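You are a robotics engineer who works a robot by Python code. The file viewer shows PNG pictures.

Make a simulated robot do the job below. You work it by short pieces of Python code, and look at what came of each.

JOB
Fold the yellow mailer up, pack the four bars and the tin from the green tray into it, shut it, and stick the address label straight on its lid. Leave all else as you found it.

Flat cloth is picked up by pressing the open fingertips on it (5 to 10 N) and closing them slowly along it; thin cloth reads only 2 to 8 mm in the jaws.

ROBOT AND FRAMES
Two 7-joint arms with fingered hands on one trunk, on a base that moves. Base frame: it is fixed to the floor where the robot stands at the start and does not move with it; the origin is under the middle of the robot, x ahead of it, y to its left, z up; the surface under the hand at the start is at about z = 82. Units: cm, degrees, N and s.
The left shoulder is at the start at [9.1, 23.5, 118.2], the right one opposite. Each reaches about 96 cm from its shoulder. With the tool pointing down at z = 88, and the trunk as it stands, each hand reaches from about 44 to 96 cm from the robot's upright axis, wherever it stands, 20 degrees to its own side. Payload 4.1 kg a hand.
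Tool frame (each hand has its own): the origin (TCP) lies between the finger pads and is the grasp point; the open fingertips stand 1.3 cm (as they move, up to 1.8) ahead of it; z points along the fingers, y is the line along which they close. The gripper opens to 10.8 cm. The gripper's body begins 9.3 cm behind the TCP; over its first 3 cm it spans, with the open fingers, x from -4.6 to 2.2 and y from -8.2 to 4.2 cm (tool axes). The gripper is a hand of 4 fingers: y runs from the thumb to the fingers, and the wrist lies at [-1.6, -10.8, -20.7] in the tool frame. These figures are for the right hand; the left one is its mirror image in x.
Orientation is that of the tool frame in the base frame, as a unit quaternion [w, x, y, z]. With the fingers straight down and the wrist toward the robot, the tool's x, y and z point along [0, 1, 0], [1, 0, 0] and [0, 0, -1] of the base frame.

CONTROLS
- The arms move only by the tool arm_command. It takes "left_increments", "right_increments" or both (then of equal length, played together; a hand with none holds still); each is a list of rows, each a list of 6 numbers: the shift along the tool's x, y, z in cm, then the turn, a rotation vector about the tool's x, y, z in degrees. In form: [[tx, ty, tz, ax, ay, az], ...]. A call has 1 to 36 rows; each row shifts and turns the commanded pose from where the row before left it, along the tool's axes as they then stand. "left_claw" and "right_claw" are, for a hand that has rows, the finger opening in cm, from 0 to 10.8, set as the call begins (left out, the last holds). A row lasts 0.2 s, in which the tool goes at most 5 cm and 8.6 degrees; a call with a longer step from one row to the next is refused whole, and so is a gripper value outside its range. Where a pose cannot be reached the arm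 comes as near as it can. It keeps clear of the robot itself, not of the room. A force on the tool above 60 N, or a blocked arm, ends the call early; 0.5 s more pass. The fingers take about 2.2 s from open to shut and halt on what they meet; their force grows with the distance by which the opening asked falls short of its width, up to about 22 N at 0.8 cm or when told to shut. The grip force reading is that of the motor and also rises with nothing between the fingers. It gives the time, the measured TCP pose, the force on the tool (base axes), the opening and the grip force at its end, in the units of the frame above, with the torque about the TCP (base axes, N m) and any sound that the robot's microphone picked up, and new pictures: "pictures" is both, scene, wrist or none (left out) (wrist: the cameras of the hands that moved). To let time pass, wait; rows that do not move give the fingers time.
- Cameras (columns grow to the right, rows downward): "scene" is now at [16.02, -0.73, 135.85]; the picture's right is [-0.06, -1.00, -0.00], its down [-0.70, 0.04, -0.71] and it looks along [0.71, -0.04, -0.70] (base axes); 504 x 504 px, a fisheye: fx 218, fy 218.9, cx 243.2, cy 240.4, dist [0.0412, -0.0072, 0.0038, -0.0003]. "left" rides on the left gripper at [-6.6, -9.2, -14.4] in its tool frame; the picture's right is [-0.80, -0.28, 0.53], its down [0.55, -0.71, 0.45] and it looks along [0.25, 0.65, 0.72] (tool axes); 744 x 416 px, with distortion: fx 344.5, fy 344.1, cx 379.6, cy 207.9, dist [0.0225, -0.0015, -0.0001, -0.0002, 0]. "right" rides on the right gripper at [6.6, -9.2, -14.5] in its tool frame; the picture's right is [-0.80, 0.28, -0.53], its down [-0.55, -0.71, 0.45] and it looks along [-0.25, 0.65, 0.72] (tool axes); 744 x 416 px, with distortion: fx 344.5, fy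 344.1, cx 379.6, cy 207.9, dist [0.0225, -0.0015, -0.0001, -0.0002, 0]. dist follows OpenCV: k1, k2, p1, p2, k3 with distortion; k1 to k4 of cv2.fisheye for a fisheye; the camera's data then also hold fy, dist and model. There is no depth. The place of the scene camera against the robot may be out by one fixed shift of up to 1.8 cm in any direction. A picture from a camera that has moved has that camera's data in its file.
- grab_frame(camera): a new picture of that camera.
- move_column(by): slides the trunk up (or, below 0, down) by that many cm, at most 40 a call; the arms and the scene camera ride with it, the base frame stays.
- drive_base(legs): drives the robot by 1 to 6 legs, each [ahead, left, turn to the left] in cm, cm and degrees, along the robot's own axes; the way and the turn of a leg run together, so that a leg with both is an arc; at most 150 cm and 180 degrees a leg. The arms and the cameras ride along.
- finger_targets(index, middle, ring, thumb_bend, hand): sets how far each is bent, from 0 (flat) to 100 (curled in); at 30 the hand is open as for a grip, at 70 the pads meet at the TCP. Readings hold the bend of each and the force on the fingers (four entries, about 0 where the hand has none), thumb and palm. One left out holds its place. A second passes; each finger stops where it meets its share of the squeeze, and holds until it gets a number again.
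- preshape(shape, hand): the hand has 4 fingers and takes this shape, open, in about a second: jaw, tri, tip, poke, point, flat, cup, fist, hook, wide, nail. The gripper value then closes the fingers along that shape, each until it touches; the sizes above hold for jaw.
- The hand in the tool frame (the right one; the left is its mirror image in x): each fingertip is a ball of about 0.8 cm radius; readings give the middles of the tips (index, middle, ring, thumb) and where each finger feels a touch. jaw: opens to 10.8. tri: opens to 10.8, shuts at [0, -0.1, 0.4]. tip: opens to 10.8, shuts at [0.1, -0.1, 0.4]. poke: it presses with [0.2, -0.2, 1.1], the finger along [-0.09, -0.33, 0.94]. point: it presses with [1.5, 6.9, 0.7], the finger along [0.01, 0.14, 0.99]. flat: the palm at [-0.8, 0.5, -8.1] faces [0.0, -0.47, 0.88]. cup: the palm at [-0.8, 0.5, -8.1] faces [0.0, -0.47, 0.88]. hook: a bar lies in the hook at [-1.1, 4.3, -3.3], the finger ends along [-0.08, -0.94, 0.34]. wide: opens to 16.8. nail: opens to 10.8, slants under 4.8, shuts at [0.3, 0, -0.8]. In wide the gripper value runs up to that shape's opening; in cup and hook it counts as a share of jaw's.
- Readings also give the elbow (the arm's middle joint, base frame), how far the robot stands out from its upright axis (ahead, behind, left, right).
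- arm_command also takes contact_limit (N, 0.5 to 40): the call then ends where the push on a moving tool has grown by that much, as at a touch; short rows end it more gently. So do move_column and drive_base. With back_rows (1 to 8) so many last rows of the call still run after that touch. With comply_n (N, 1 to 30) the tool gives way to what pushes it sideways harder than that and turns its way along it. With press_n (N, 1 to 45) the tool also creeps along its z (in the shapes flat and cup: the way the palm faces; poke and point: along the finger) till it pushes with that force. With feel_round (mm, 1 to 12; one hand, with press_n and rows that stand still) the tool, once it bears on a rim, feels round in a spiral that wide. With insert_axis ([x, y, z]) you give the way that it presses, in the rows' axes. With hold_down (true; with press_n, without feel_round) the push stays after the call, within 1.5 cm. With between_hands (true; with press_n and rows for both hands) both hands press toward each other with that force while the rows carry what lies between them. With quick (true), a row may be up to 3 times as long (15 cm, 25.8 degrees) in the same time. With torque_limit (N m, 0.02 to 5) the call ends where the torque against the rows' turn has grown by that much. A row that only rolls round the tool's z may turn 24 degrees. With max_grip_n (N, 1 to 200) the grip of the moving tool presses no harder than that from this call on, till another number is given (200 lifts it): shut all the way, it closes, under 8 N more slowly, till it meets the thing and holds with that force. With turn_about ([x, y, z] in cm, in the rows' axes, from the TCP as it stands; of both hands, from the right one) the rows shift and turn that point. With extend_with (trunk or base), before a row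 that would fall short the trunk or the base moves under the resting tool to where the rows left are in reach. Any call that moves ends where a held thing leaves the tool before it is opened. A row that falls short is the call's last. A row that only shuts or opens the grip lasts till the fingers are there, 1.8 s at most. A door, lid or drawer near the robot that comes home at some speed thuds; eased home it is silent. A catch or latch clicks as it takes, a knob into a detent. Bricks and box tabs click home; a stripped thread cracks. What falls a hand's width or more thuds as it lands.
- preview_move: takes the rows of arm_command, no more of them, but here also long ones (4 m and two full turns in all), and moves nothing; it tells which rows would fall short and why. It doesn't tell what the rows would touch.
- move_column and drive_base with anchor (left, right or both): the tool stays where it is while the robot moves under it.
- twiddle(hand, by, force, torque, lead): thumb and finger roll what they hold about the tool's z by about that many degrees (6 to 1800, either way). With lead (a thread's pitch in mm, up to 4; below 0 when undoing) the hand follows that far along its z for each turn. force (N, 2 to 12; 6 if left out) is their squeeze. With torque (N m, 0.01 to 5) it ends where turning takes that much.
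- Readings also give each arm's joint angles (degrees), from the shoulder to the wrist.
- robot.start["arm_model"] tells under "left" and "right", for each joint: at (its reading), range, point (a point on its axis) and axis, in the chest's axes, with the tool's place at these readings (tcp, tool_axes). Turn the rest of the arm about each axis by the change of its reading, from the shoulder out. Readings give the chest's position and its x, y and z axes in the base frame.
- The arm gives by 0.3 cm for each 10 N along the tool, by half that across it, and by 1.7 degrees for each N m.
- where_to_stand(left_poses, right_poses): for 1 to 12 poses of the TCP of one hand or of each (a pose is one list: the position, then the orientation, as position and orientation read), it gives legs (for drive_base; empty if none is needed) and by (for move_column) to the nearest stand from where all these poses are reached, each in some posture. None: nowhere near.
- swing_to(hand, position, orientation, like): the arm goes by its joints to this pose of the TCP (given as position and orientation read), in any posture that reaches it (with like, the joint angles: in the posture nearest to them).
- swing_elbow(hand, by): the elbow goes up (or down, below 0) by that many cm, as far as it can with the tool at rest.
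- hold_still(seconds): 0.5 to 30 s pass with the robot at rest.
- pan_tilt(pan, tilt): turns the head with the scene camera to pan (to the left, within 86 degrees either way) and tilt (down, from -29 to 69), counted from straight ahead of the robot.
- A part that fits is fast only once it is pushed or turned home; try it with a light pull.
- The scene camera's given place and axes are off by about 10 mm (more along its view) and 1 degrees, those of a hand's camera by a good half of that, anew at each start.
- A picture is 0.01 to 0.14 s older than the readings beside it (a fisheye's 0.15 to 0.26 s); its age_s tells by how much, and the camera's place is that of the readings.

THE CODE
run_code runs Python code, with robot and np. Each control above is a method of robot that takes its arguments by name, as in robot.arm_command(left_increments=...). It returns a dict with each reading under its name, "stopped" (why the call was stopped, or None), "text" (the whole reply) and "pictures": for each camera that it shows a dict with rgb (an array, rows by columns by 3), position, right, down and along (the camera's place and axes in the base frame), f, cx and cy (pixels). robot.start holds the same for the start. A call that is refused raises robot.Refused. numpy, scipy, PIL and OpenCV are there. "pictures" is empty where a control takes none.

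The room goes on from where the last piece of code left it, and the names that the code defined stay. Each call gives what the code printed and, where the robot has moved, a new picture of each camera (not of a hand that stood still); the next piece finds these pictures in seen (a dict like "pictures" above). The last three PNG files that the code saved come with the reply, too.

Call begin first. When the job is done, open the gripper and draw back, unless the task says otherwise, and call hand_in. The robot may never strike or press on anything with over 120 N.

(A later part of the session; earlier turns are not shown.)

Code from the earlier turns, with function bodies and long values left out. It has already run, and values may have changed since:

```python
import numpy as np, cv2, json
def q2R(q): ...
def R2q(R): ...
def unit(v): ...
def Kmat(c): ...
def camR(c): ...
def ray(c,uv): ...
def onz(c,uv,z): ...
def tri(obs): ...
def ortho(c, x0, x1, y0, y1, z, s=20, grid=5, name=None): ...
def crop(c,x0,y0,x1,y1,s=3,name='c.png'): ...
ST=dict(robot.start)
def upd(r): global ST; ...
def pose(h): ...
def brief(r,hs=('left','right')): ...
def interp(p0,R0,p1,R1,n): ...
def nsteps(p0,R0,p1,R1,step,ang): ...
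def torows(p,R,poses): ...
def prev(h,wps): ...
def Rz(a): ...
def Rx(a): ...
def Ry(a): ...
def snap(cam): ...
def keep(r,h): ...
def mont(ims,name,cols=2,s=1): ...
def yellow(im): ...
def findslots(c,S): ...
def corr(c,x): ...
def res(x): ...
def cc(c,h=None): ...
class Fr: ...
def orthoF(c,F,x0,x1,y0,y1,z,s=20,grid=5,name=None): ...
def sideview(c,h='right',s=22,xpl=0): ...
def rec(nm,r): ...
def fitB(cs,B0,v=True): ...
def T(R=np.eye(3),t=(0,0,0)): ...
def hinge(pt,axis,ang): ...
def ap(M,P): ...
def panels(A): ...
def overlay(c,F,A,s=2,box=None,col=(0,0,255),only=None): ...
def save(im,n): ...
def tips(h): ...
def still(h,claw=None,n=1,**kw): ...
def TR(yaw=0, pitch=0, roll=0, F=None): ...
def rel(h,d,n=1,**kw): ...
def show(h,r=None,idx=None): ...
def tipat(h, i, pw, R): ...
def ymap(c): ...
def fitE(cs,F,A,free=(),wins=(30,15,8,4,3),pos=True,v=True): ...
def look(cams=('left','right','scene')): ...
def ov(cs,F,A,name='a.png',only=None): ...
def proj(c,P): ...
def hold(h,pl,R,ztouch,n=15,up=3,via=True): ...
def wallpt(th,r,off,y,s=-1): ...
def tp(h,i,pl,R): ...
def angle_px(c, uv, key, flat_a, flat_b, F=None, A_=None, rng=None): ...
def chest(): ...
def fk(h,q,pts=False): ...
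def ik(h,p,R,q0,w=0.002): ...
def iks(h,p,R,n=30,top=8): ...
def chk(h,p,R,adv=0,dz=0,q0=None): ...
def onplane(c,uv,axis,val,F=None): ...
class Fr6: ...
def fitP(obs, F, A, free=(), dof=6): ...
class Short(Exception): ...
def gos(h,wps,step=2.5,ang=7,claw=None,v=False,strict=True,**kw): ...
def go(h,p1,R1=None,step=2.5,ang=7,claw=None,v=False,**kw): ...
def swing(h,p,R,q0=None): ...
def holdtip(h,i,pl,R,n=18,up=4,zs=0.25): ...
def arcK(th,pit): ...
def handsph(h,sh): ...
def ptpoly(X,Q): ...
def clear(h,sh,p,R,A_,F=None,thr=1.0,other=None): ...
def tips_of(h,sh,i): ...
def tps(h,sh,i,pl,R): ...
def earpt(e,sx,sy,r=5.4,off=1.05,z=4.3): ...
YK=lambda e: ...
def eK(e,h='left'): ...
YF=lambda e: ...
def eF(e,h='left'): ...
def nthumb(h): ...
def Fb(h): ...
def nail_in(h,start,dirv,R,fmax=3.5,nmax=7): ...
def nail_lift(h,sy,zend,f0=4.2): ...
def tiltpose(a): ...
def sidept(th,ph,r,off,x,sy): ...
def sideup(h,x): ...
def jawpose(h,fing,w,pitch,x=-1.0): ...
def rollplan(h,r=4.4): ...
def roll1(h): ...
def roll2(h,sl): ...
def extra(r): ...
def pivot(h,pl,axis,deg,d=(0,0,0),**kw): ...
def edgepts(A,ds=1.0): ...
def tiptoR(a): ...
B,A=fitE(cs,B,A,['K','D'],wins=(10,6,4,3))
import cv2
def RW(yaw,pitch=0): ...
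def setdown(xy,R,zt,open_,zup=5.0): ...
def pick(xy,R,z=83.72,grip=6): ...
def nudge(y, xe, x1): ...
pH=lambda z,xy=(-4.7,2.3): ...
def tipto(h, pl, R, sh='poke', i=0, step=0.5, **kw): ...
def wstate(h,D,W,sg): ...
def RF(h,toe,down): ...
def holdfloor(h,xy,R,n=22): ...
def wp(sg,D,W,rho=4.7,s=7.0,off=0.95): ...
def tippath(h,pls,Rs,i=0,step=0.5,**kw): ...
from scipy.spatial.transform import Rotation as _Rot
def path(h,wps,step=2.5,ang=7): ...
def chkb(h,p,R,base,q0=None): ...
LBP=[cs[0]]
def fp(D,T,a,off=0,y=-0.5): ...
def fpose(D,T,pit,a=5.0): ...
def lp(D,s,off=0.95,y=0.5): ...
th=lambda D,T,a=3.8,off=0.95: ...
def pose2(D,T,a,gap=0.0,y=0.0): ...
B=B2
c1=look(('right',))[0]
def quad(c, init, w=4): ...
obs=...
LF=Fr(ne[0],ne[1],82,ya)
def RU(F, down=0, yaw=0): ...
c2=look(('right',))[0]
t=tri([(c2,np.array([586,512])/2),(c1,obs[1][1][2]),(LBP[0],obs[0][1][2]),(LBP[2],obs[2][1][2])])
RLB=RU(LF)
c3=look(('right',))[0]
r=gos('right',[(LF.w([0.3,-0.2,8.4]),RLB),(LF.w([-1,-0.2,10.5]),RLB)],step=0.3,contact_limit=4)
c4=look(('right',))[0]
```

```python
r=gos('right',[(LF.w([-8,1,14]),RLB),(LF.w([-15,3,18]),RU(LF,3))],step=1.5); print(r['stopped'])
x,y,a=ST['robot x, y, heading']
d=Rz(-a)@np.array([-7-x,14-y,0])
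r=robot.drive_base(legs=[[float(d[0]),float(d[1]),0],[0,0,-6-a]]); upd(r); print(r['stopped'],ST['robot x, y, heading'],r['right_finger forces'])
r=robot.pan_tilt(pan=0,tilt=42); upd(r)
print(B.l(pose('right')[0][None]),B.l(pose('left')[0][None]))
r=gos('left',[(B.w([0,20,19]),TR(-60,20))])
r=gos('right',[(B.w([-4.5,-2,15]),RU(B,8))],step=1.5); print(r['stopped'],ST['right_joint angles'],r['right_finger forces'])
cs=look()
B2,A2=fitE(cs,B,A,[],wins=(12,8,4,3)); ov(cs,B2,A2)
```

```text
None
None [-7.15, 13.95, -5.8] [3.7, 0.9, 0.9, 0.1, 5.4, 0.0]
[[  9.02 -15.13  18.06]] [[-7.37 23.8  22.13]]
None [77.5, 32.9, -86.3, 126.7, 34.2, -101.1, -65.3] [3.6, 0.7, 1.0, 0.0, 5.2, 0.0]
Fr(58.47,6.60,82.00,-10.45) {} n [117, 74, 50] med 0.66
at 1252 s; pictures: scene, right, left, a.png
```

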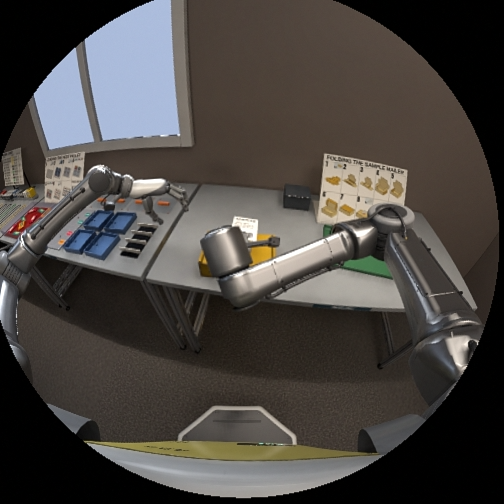

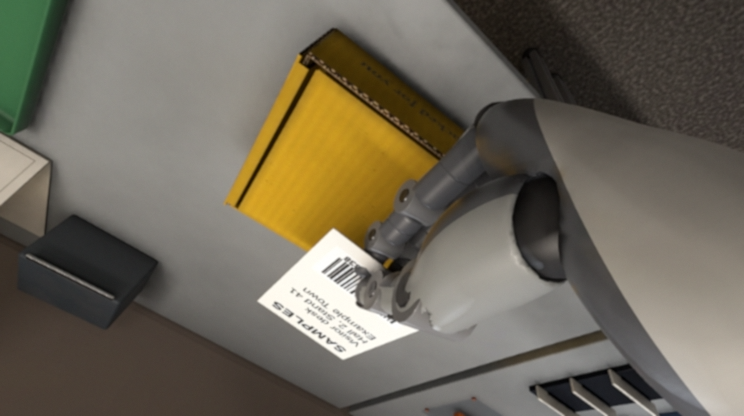

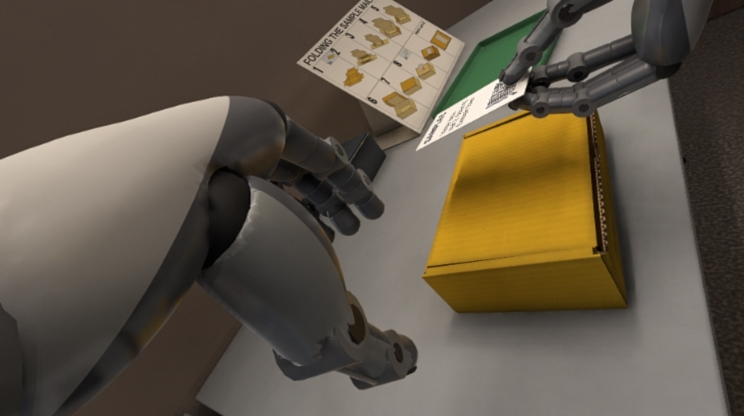

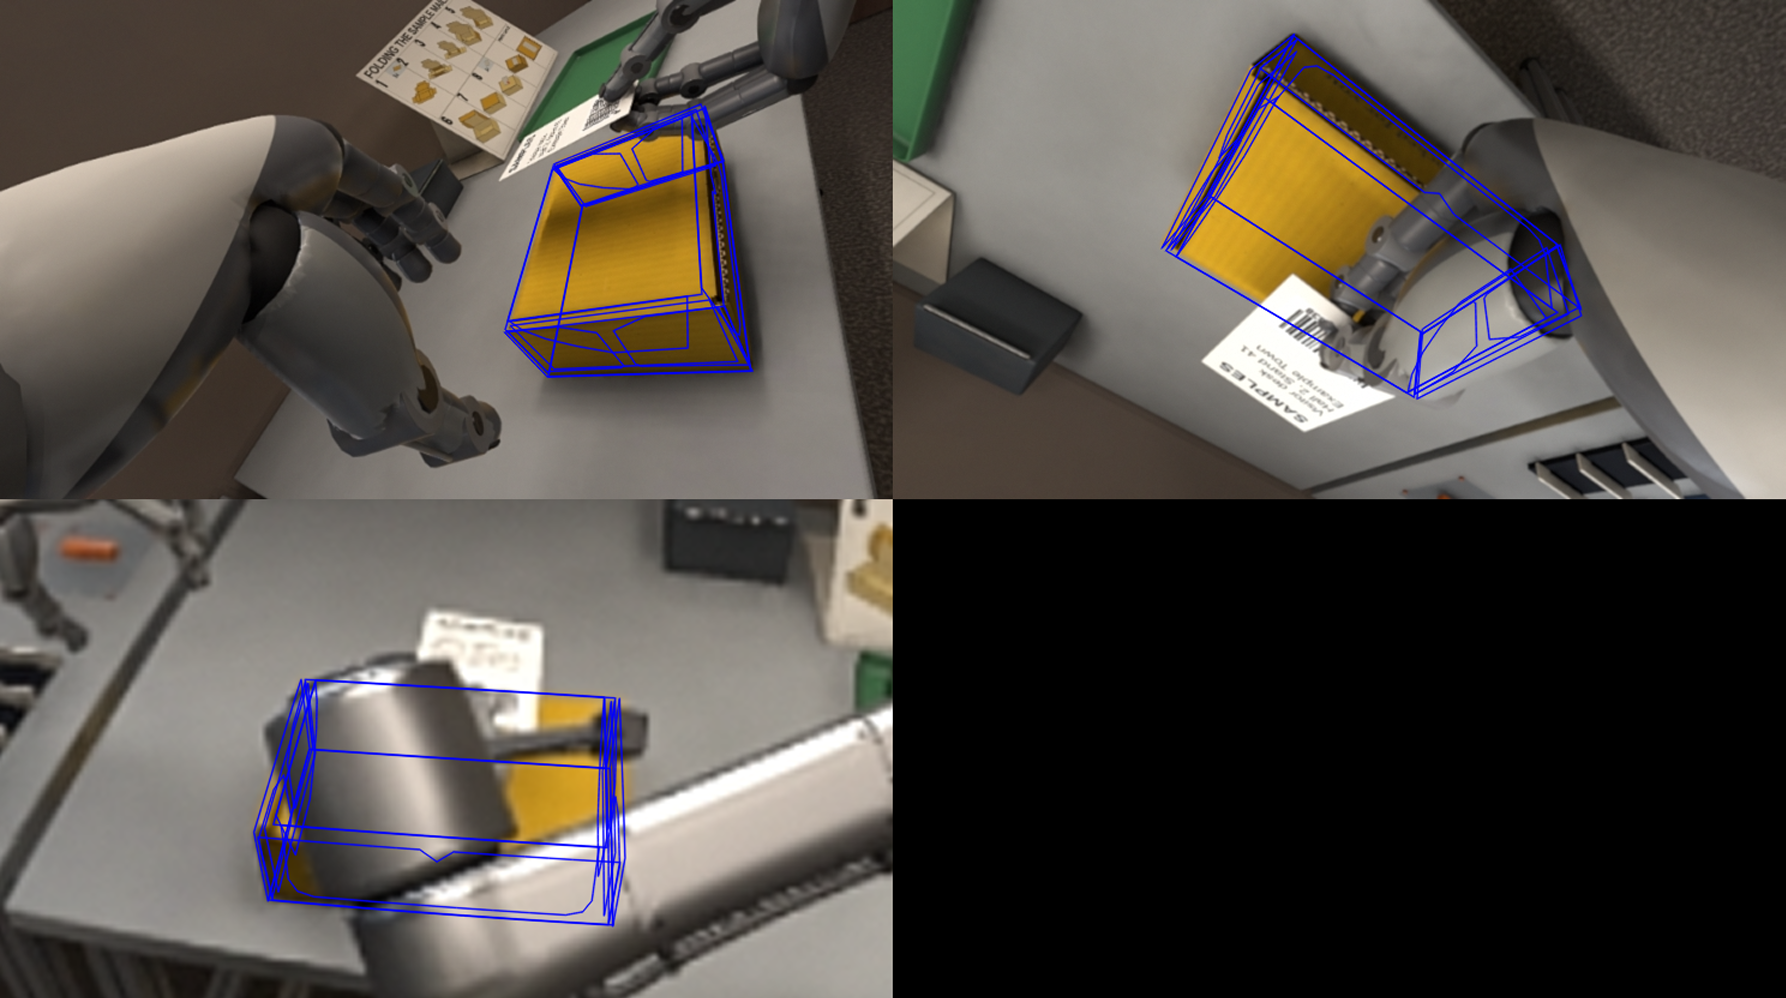

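```python
from scipy.optimize import least_squares
from scipy.ndimage import map_coordinates
B=B2
LL,LW=11.52,7.72
LCN=np.array([[LL/2,LW/2,0],[LL/2,-LW/2,0],[-LL/2,-LW/2,0],[-LL/2,LW/2,0]])  # FL FR NR NL
def lpts(x,P_): return np.asarray(P_)@_Rot.from_rotvec(x[3:]).as_matrix().T+x[:3]
def pj(c,P_): return np.array([np.ravel(proj(c,p_))[:2] for p_ in P_])
def labedges(c,x,w):
    g=c['rgb'].astype(float)[:,:,2]; Q=lpts(x,LCN); cen=pj(c,[x[:3]])[0]; out=[]
    for i in range(4):
        a,b=LCN[i],LCN[(i+1)%4]
        for t in np.linspace(0.04,0.96,24):
            p0,p1=pj(c,lpts(x,[a+(b-a)*t,a+(b-a)*(t+0.01)]))
            if not(3<p0[0]<g.shape[1]-3 and 3<p0[1]<g.shape[0]-3): continue
            d=(p1-p0)/np.linalg.norm(p1-p0); n=np.array([d[1],-d[0]])
            if n@(p0-cen)<0: n=-n
            s=np.arange(-w-1,w+1.01,0.2); xy=p0[None]+s[:,None]*n
            v=map_coordinates(g,[xy[:,1],xy[:,0]],order=1,mode='nearest'); dv=-np.gradient(v)*5
            k=dv.argmax()
            if dv[k]<22 or abs(s[k])>w or v[max(k-8,0)]<135: continue
            ww=np.clip(dv-0.5*dv[k],0,None)*(abs(s-s[k])<1.6)
            out.append((a+(b-a)*t,p0+n*(ww@s)/ww.sum(),n,i))
    return out
def fitL(cs_,x,wins=(6,4,2.5,2),free=range(6)):
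    free=list(free); x=np.array(x,float)
    for w in wins:
        E=[(c,labedges(c,x,w)) for c in cs_]
        def f(z):
            xx=x.copy(); xx[free]=z; o=[]
            for c,e in E:
                if e: o+=list(((pj(c,lpts(xx,[k[0] for k in e]))-np.array([k[1] for k in e]))*np.array([k[2] for k in e])).sum(1))
            return np.array(o)
        s=least_squares(f,x[free],loss='soft_l1',f_scale=0.4,x_scale=np.array([1,1,1,.1,.1,.1])[free]); x[free]=s.x
    print('n',[[sum(k[3]==i for k in e) for i in range(4)] for c,e in E],'med',round(float(np.median(abs(s.fun))),2)); return x
def labshow(cs_,x,name='lab.png',s=3):
    ims=[]
    for c in cs_:
        Q=pj(c,lpts(x,LCN)); im=cv2.resize(c['rgb'],None,fx=s,fy=s,interpolation=cv2.INTER_CUBIC)
        cv2.polylines(im,[np.int32(((Q+0.5)*s-0.5)*16)],True,(255,0,0),1,cv2.LINE_AA,4)
        m=np.int32(Q.mean(0)*s); x0=int(np.clip(m[0]-420,0,im.shape[1]-840)); y0=int(np.clip(m[1]-330,0,im.shape[0]-660))
        ims.append(np.ascontiguousarray(im[y0:y0+660,x0:x0+840]))
    mont(ims,name,2)
def labrep(x):
    Rl=B.R.T@_Rot.from_rotvec(x[3:]).as_matrix()
    print('centre',np.round(B.l(x[None,:3])[0],2),'yaw,pitch,roll',np.round(_Rot.from_matrix(Rl).as_euler('ZYX',degrees=True),2)); print(np.round(B.l(lpts(x,LCN)),2))
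p,R=pose('right')
x0=np.r_[p+R@np.array([0,-0.2,4.8]),_Rot.from_matrix(np.c_[R[:,2],-R[:,0],-R[:,1]]).as_rotvec()]
man=[(cs[1],2,(333,228)),(cs[1],1,(257,300)),(cs[1],0,(342,358)),(cs[0],0,(416,150))]
s_=least_squares(lambda x:np.concatenate([pj(c,lpts(x,[LCN[k]]))[0]-uv for c,k,uv in man]+[0.5*(x-x0)[:3]]),x0); print(np.round(s_.fun,1))
xl=fitL(cs[:2],s_.x); labrep(xl); labshow(cs[:2],xl)
```

```text
[ 0.1  0.  -1.5 -1.1  1.1  1.1  0.1  1.  -0.1  0.1  0.3]
n [[24, 16, 9, 24], [24, 24, 8, 17]] med 0.43
centre [-0.04 -1.74 15.16] yaw,pitch,roll [-1.97  5.9   5.31]
[[ 5.85  1.9  14.92]
 [ 5.51 -5.78 14.21]
 [-5.94 -5.38 15.4 ]
 [-5.6   2.3  16.11]]
at 1252 s; pictures: lab.png
```

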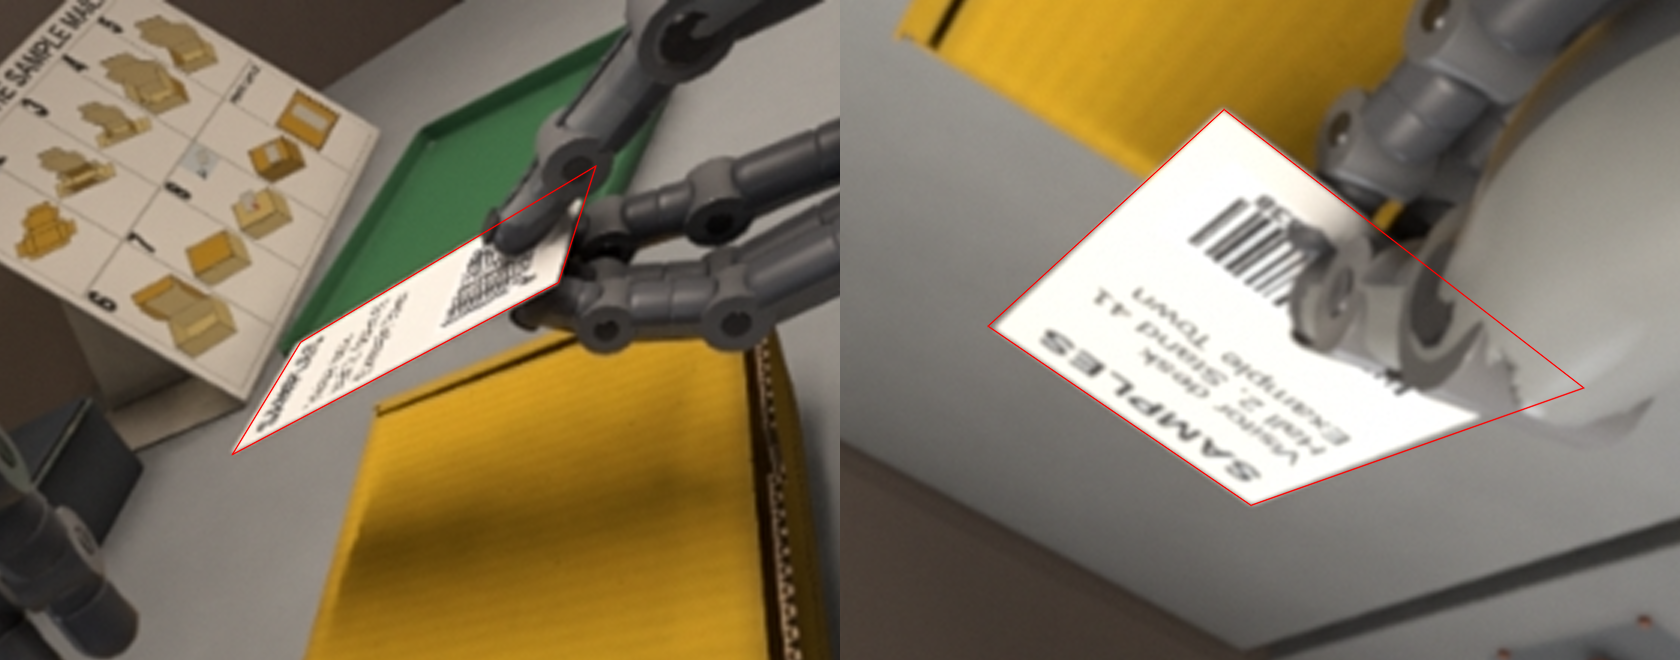

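```python
def setgrip(x):
    global GP,GR
    p,R=pose('right'); GP=R.T@(x[:3]-p); GR=R.T@_Rot.from_rotvec(x[3:]).as_matrix()
def labpred():
    p,R=pose('right'); return np.r_[p+R@GP,_Rot.from_matrix(R@GR).as_rotvec()]
def labpose(tau,zf,xf=6.1,y=-2.1,yaw=0):
    Rl=B.R@Rz(yaw)@_Rot.from_euler('y',tau,degrees=True).as_matrix()
    cen=B.w([xf,y,zf])-Rl@np.array([LL/2,0,0]); R=Rl@GR.T
    return cen-R@GP,R
setgrip(xl); print(GP)
A.update(D=92,F=88)
for tau in (9,11,13,15):
    p,R=labpose(tau,7.3); print(tau,np.round(B.l(p[None])[0],2),clear('right','jaw0',p,R,A,thr=1.5),chk('right',p,R))
p,R=labpose(13,9.0)
r=go('right',p,R,step=1,ang=3); print(r['stopped'],r['right_finger forces'],ST['right_joint angles'])
r=robot.preshape(shape='poke',hand='left'); upd(r)
r=gos('left',[(B.w([9,8,17]),TR(-75,12))]); print(ST['left_joint angles'])
cs=look()
B2,A2=fitE(cs,B,A,[],wins=(8,4,3)); ov(cs,B2,A2)
xl=fitL(cs[:2],labpred()); labrep(xl); labshow(cs[:2],xl)
```

```text
[-0.2  -0.72  4.48]
9 [-4.11 -2.46  8.41] F:r2 -1.0,m1 -0.6,m2 -0.6 | D:m2 -0.8,m3 -0.8,r3 -0.7 | T:r2 -0.9,m2 -0.6,i2 -0.3 e=0.0 m=19 q=[ 74  32 -92 121  32 -96 -70] elbow=[ 35 -23 110] wrist=[ 36  10 105]
11 [-4.07 -2.46  8.76] F:r2 -0.7,m1 -0.6,m2 -0.6 | D:m2 -0.9,r2 -0.8,r3 -0.8 | T:r2 -0.9,m2 -0.6,r3 -0.0 e=0.0 m=20 q=[ 75  32 -90 122  34 -95 -71] elbow=[ 35 -23 111] wrist=[ 37  10 106]
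13 [-4.01 -2.46  9.12] F:m2 -0.6,m1 -0.5,r2 -0.3 | D:r2 -0.6,m2 -0.6,r3 -0.4 | T:r2 -0.6,m2 -0.5,r3 0.1 e=0.0 m=20 q=[ 75  33 -89 122  37 -95 -72] elbow=[ 35 -24 111] wrist=[ 38  10 107]
15 [-3.94 -2.46  9.47] F:m1 -0.5,m2 -0.5,r2 -0.0 | D:m2 -0.3,r2 -0.2,r3 0.0 | T:m2 -0.3,r2 -0.2,m1 0.4 e=0.0 m=20 q=[ 75  33 -87 122  40 -95 -73] elbow=[ 35 -24 111] wrist=[ 38  10 108]
None [3.6, 0.7, 0.9, 0.0, 5.0, 0.1] [76.3, 33.6, -87.6, 123.4, 38.8, -96.1, -71.8]
[69.9, 37.3, -43.4, 74.0, 100.6, -68.0, -37.9]
Fr(58.42,6.59,82.00,-10.73) {} n [39, 84, 87] med 0.44
n [[24, 24, 8, 24], [24, 24, 9, 19]] med 0.21
centre [ 0.66 -2.18 10.07] yaw,pitch,roll [ 0.54 12.51  0.74]
[[ 6.25  1.73  8.87]
 [ 6.3  -5.98  8.77]
 [-4.94 -6.09 11.27]
 [-4.99  1.63 11.36]]
at 1257 s; pictures: scene, right, left, a.png, lab.png
```

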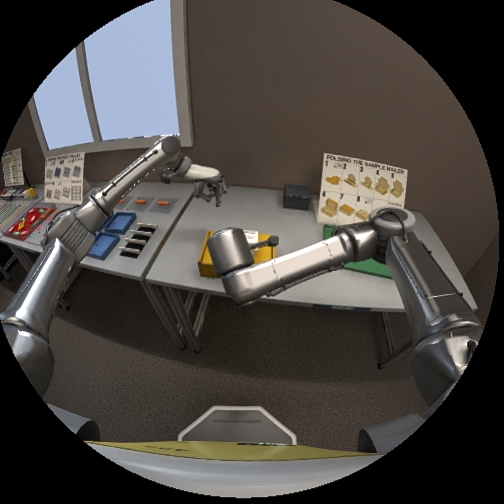

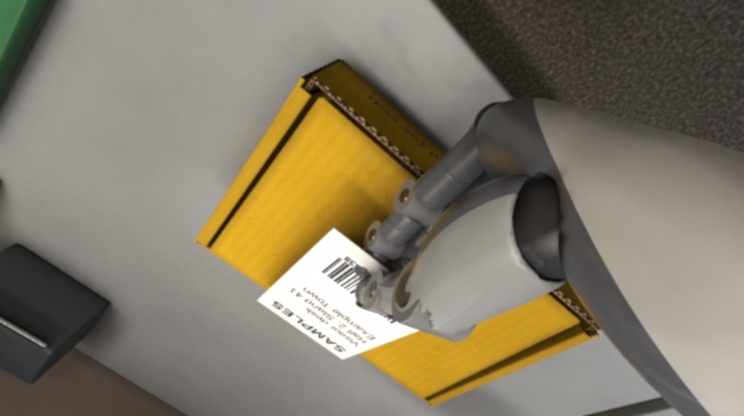

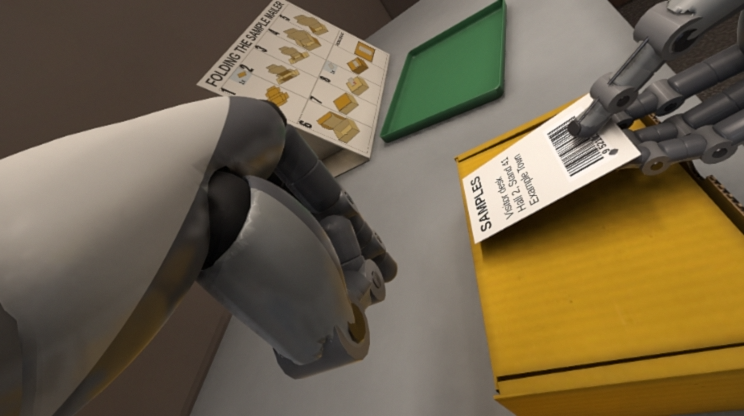

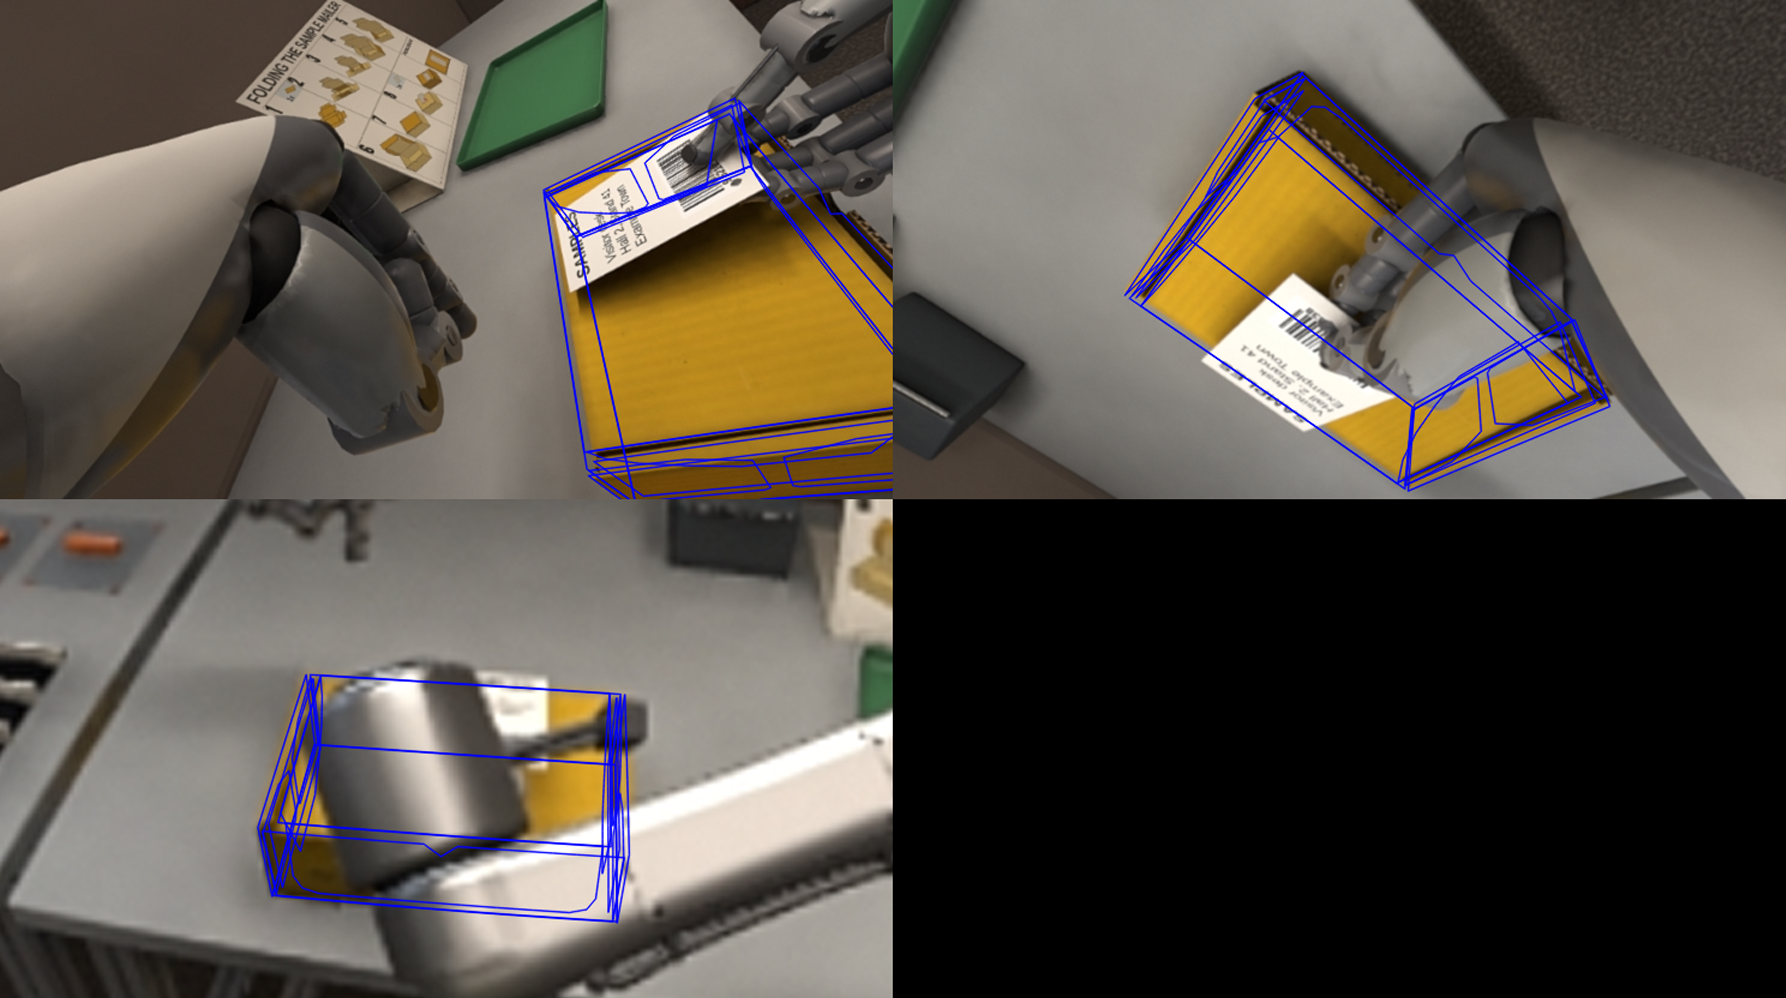

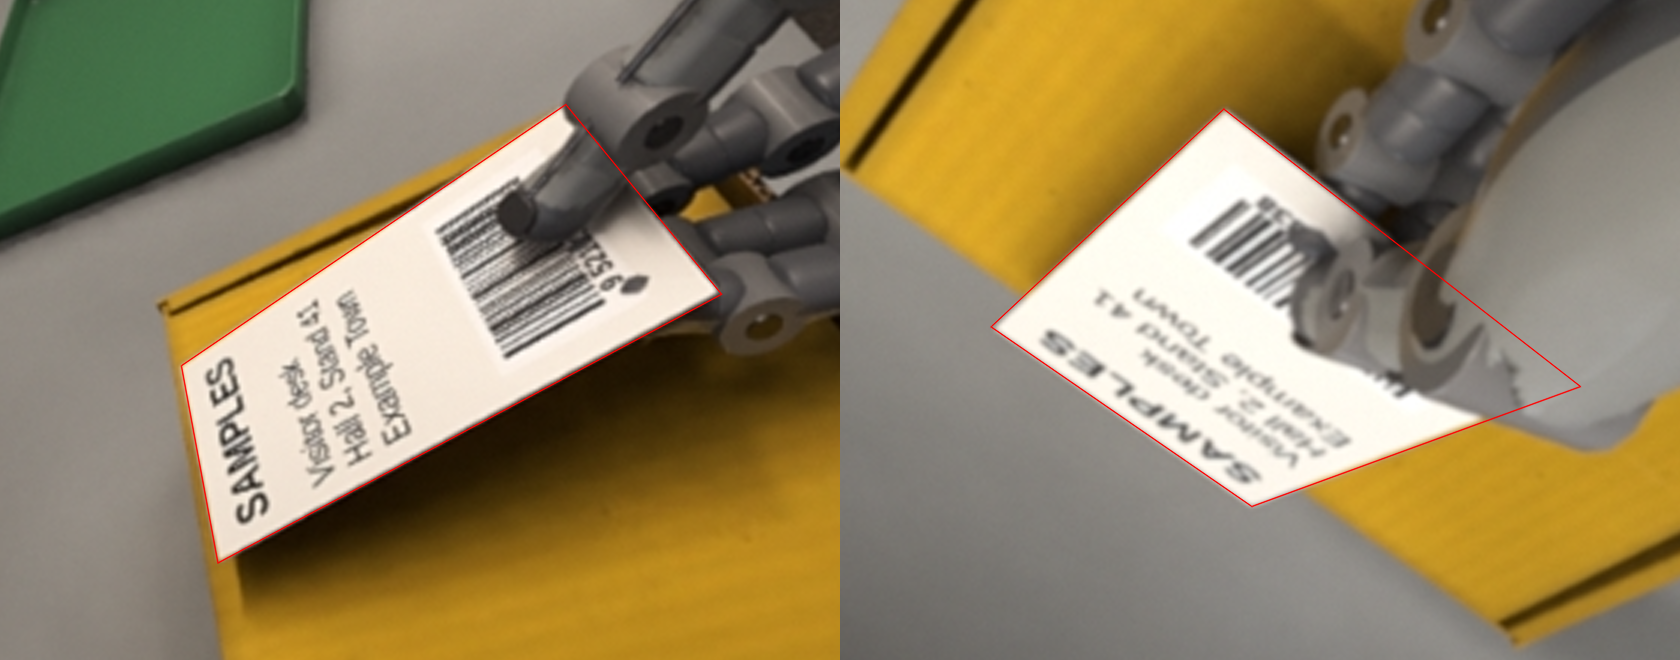

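```python
B=Fr(58.45,6.6,82,-10.55)
setgrip(xl)
for tau in (17,19,21):
    p,R=labpose(tau,7.3); print(tau,np.round(B.l(p[None])[0],2),clear('right','jaw0',p,R,A,thr=1.0))
p,R=labpose(19,7.8)
r=go('right',p,R,step=0.4,ang=1.5,contact_limit=2); print(r['stopped'],r['right_finger forces'],ST['right_joint angles'])
cs=look()
xl=fitL(cs[:2],labpred()); labrep(xl); labshow(cs[:2],xl)
mont([orthoF(c_,B,-9,10,-13,13,7.3,s=32,grid=2) for c_ in cs[:2]],'o.png',2)
```

```text
17 [-3.84 -2.42 10.12] F:m1 0.1,m2 0.1,r2 0.5 | D:m2 0.4,r2 0.5,m1 0.7 | T:m2 0.4,r2 0.5,m1 0.7
19 [-3.73 -2.42 10.46] F:m1 0.5,m2 0.5,r2 0.9 | D:m2 0.8,r2 1.0 | T:m2 0.8,r2 1.0
21 [-3.62 -2.42 10.81] F:m1 1.0,m2 1.0
None [3.5, 0.8, 0.8, 0.1, 5.1, 0.1] [77.5, 33.9, -83.8, 121.9, 48.5, -95.3, -75.0]
n [[23, 23, 8, 24], [24, 14, 0, 12]] med 0.55
centre [ 0.68 -2.1   9.84] yaw,pitch,roll [-1.1  21.09  0.44]
[[ 6.14  1.66  7.79]
 [ 5.97 -6.06  7.74]
 [-4.78 -5.85 11.88]
 [-4.61  1.87 11.94]]
at 1259 s; pictures: scene, right, lab.png, o.png
```

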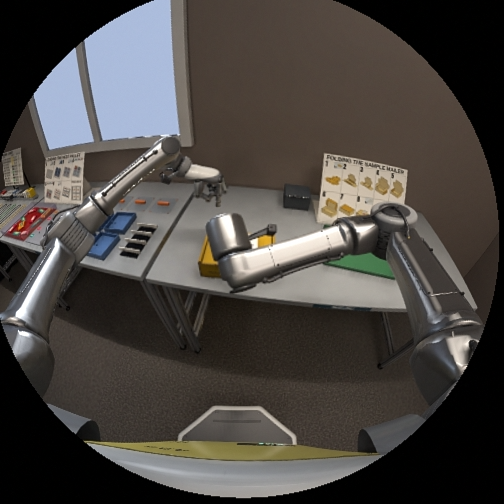

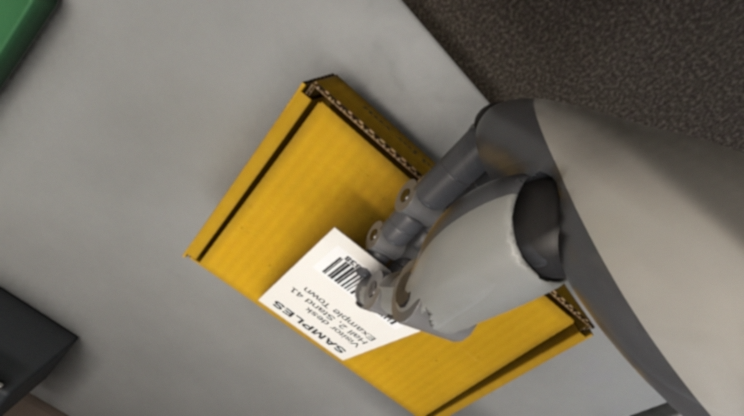

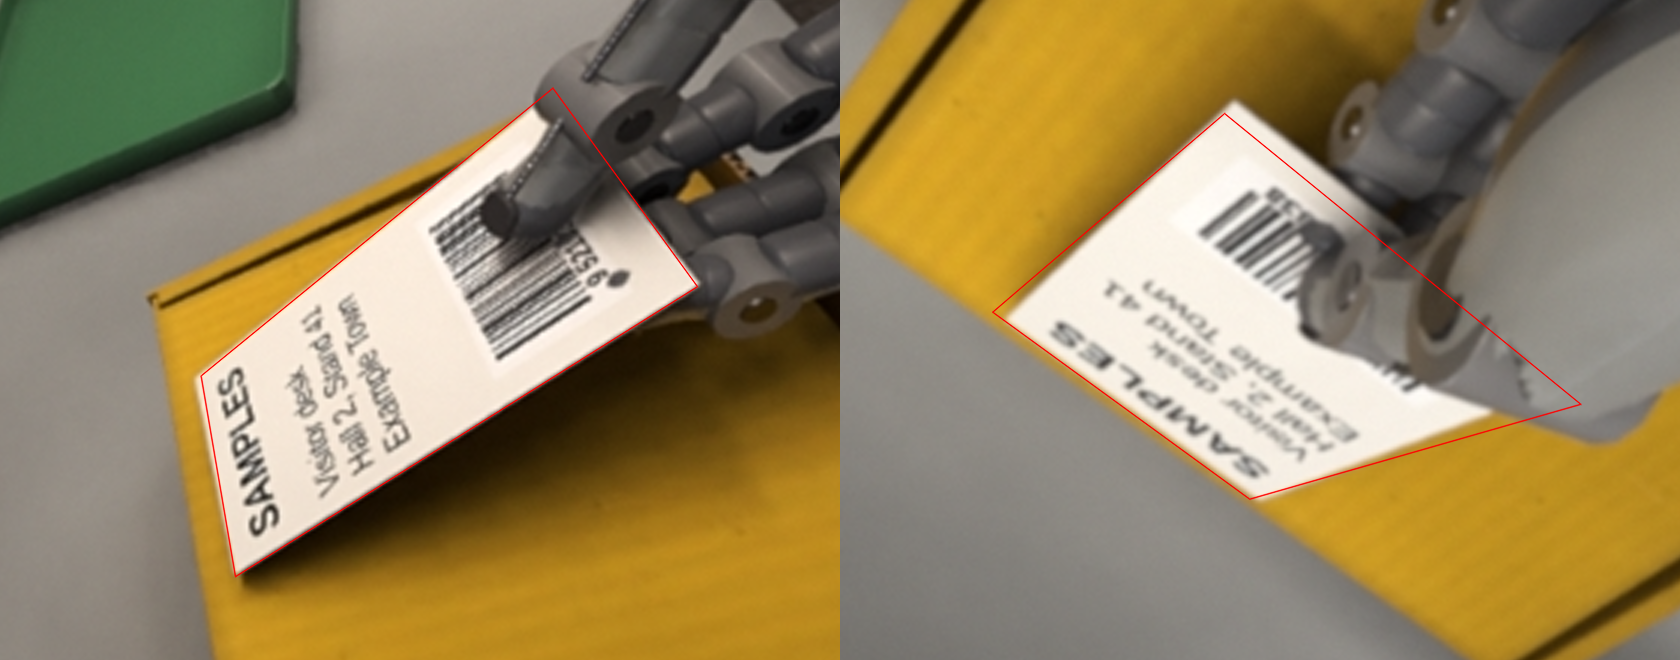

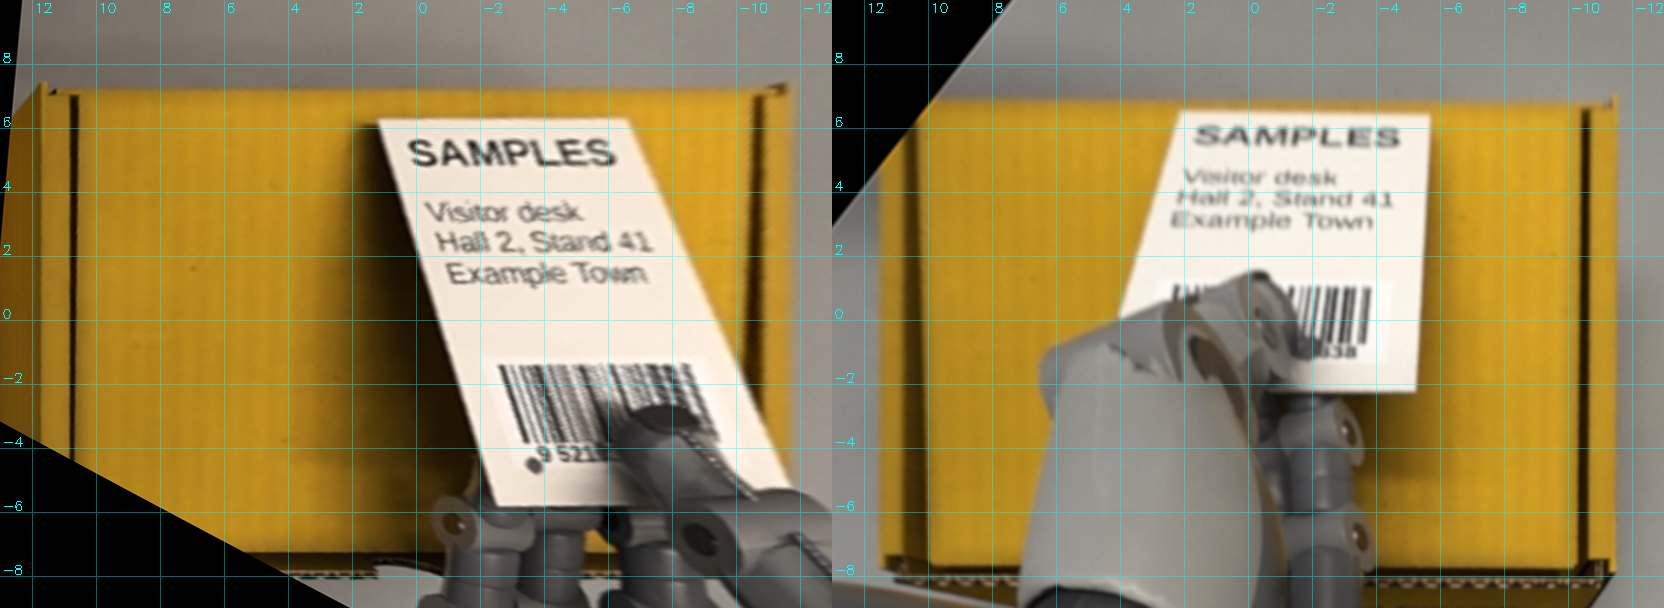

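```python
p,R=labpose(18.5,7.75,xf=5.62); r=go('right',p,R,step=0.25,ang=1)
p,R=labpose(18.5,7.15,xf=5.62); r=go('right',p,R,step=0.1,contact_limit=2); print(r['stopped'],r['right_finger forces'],r['right_wrist_force']); extra(r)
cs=look()
mont([orthoF(c_,B,-9,10,-13,13,7.3,s=32,grid=2) for c_ in cs[:2]],'o.png',2)
save(cv2.resize(cs[0]['rgb'],None,fx=2,fy=2,interpolation=cv2.INTER_CUBIC),'l.png')
```

```text
None [3.8, 0.9, 1.1, 0.0, 5.6, 0.0] [0.6, 1.2, -0.3]
at 1262 s; pictures: scene, right, o.png, l.png
```

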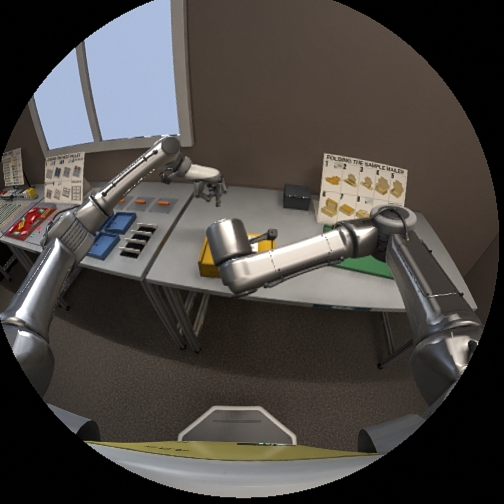

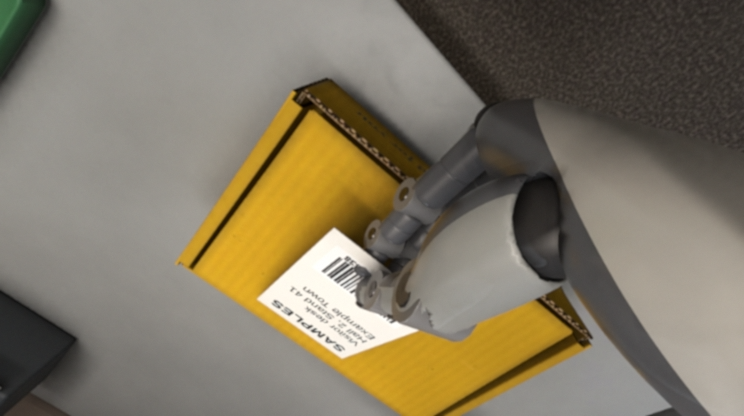

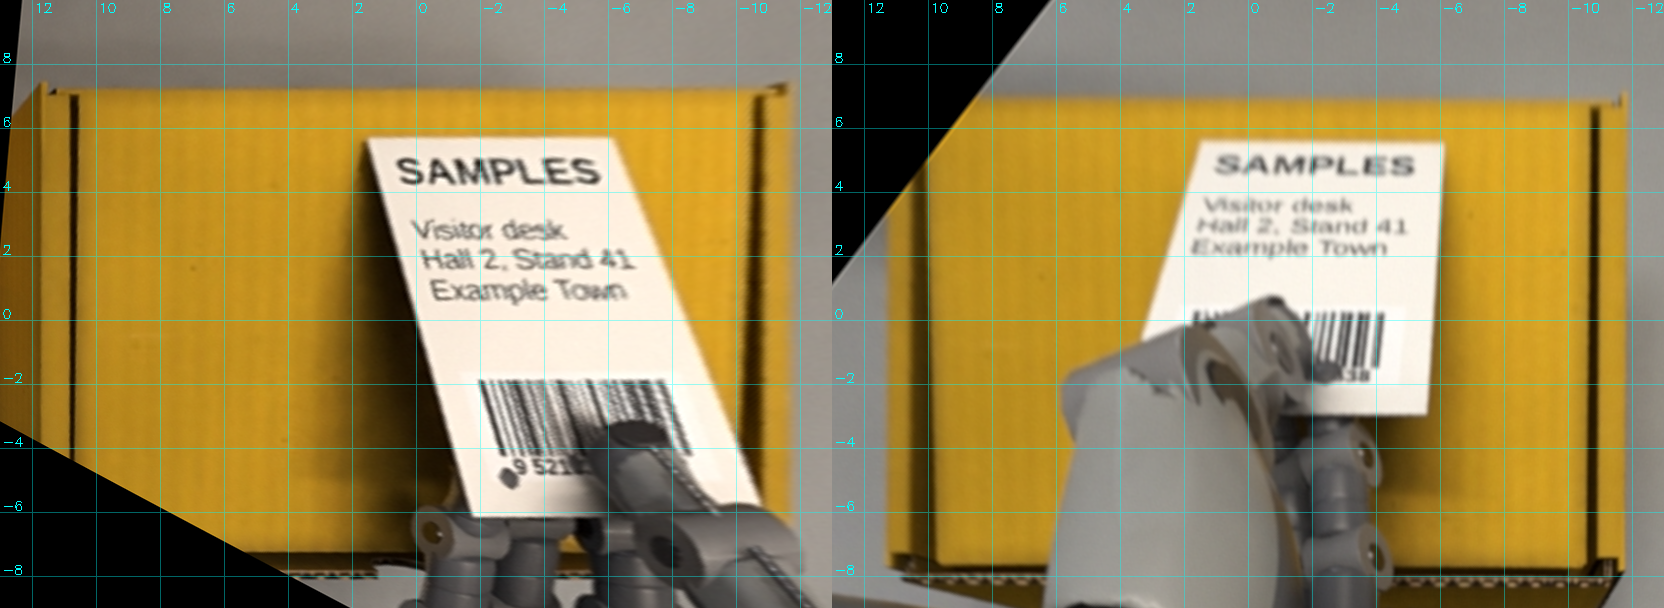

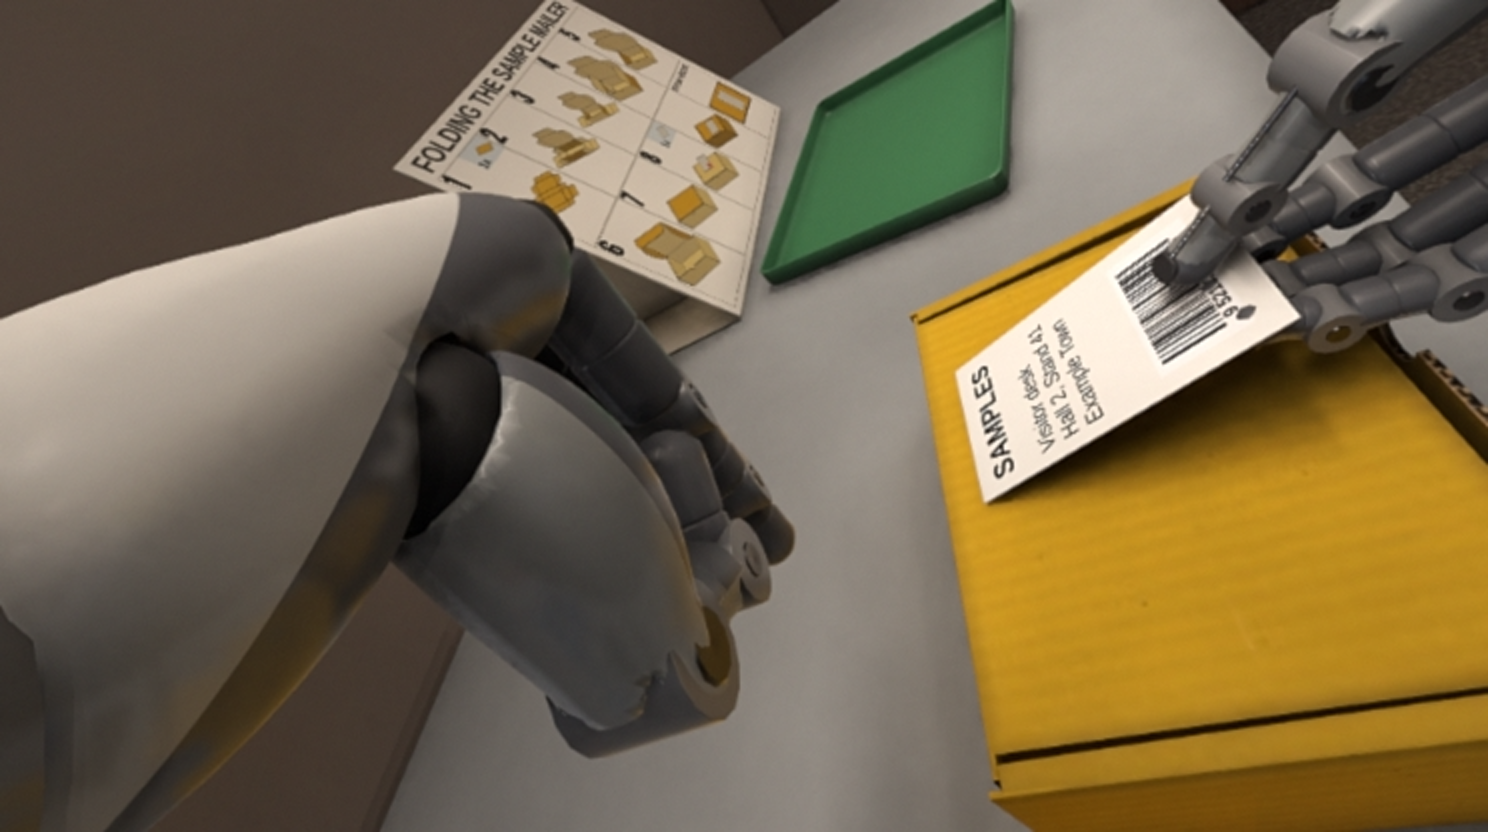

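```python
RP=TR(-88,19)
r=tipto('left',[4.7,-2.3,12],RP,step=1.5); print(r['stopped'],ST['left_joint angles'])
r=tipto('left',[4.7,-2.3,9.4],RP,step=0.5); print(B.l(tips('left')[:1]),r['left_finger forces'])
for k in range(14):
    r=rel('left',[0,0,-0.1],1)
    if r['left_finger forces'][0]>0.5: break
print(k,B.l(tips('left')[:1]),r['left_finger forces'],r['right_finger forces'])
cs=look()
save(cv2.resize(cs[0]['rgb'],None,fx=2,fy=2,interpolation=cv2.INTER_CUBIC),'l.png')
```

```text
None [66.4, 28.3, -43.0, 73.8, 104.3, -67.2, -48.4]
[[ 4.61 -2.14  9.14]] [0.1, 0.0, 0.1, 0.0, 0.0, 0.0]
11 [[ 4.74 -2.35  8.31]] [1.5, 0.1, 0.0, 0.0, 0.0, 0.1] [3.0, 1.3, 1.3, 0.0, 5.4, 0.0]
at 1274 s; pictures: scene, left, l.png
```

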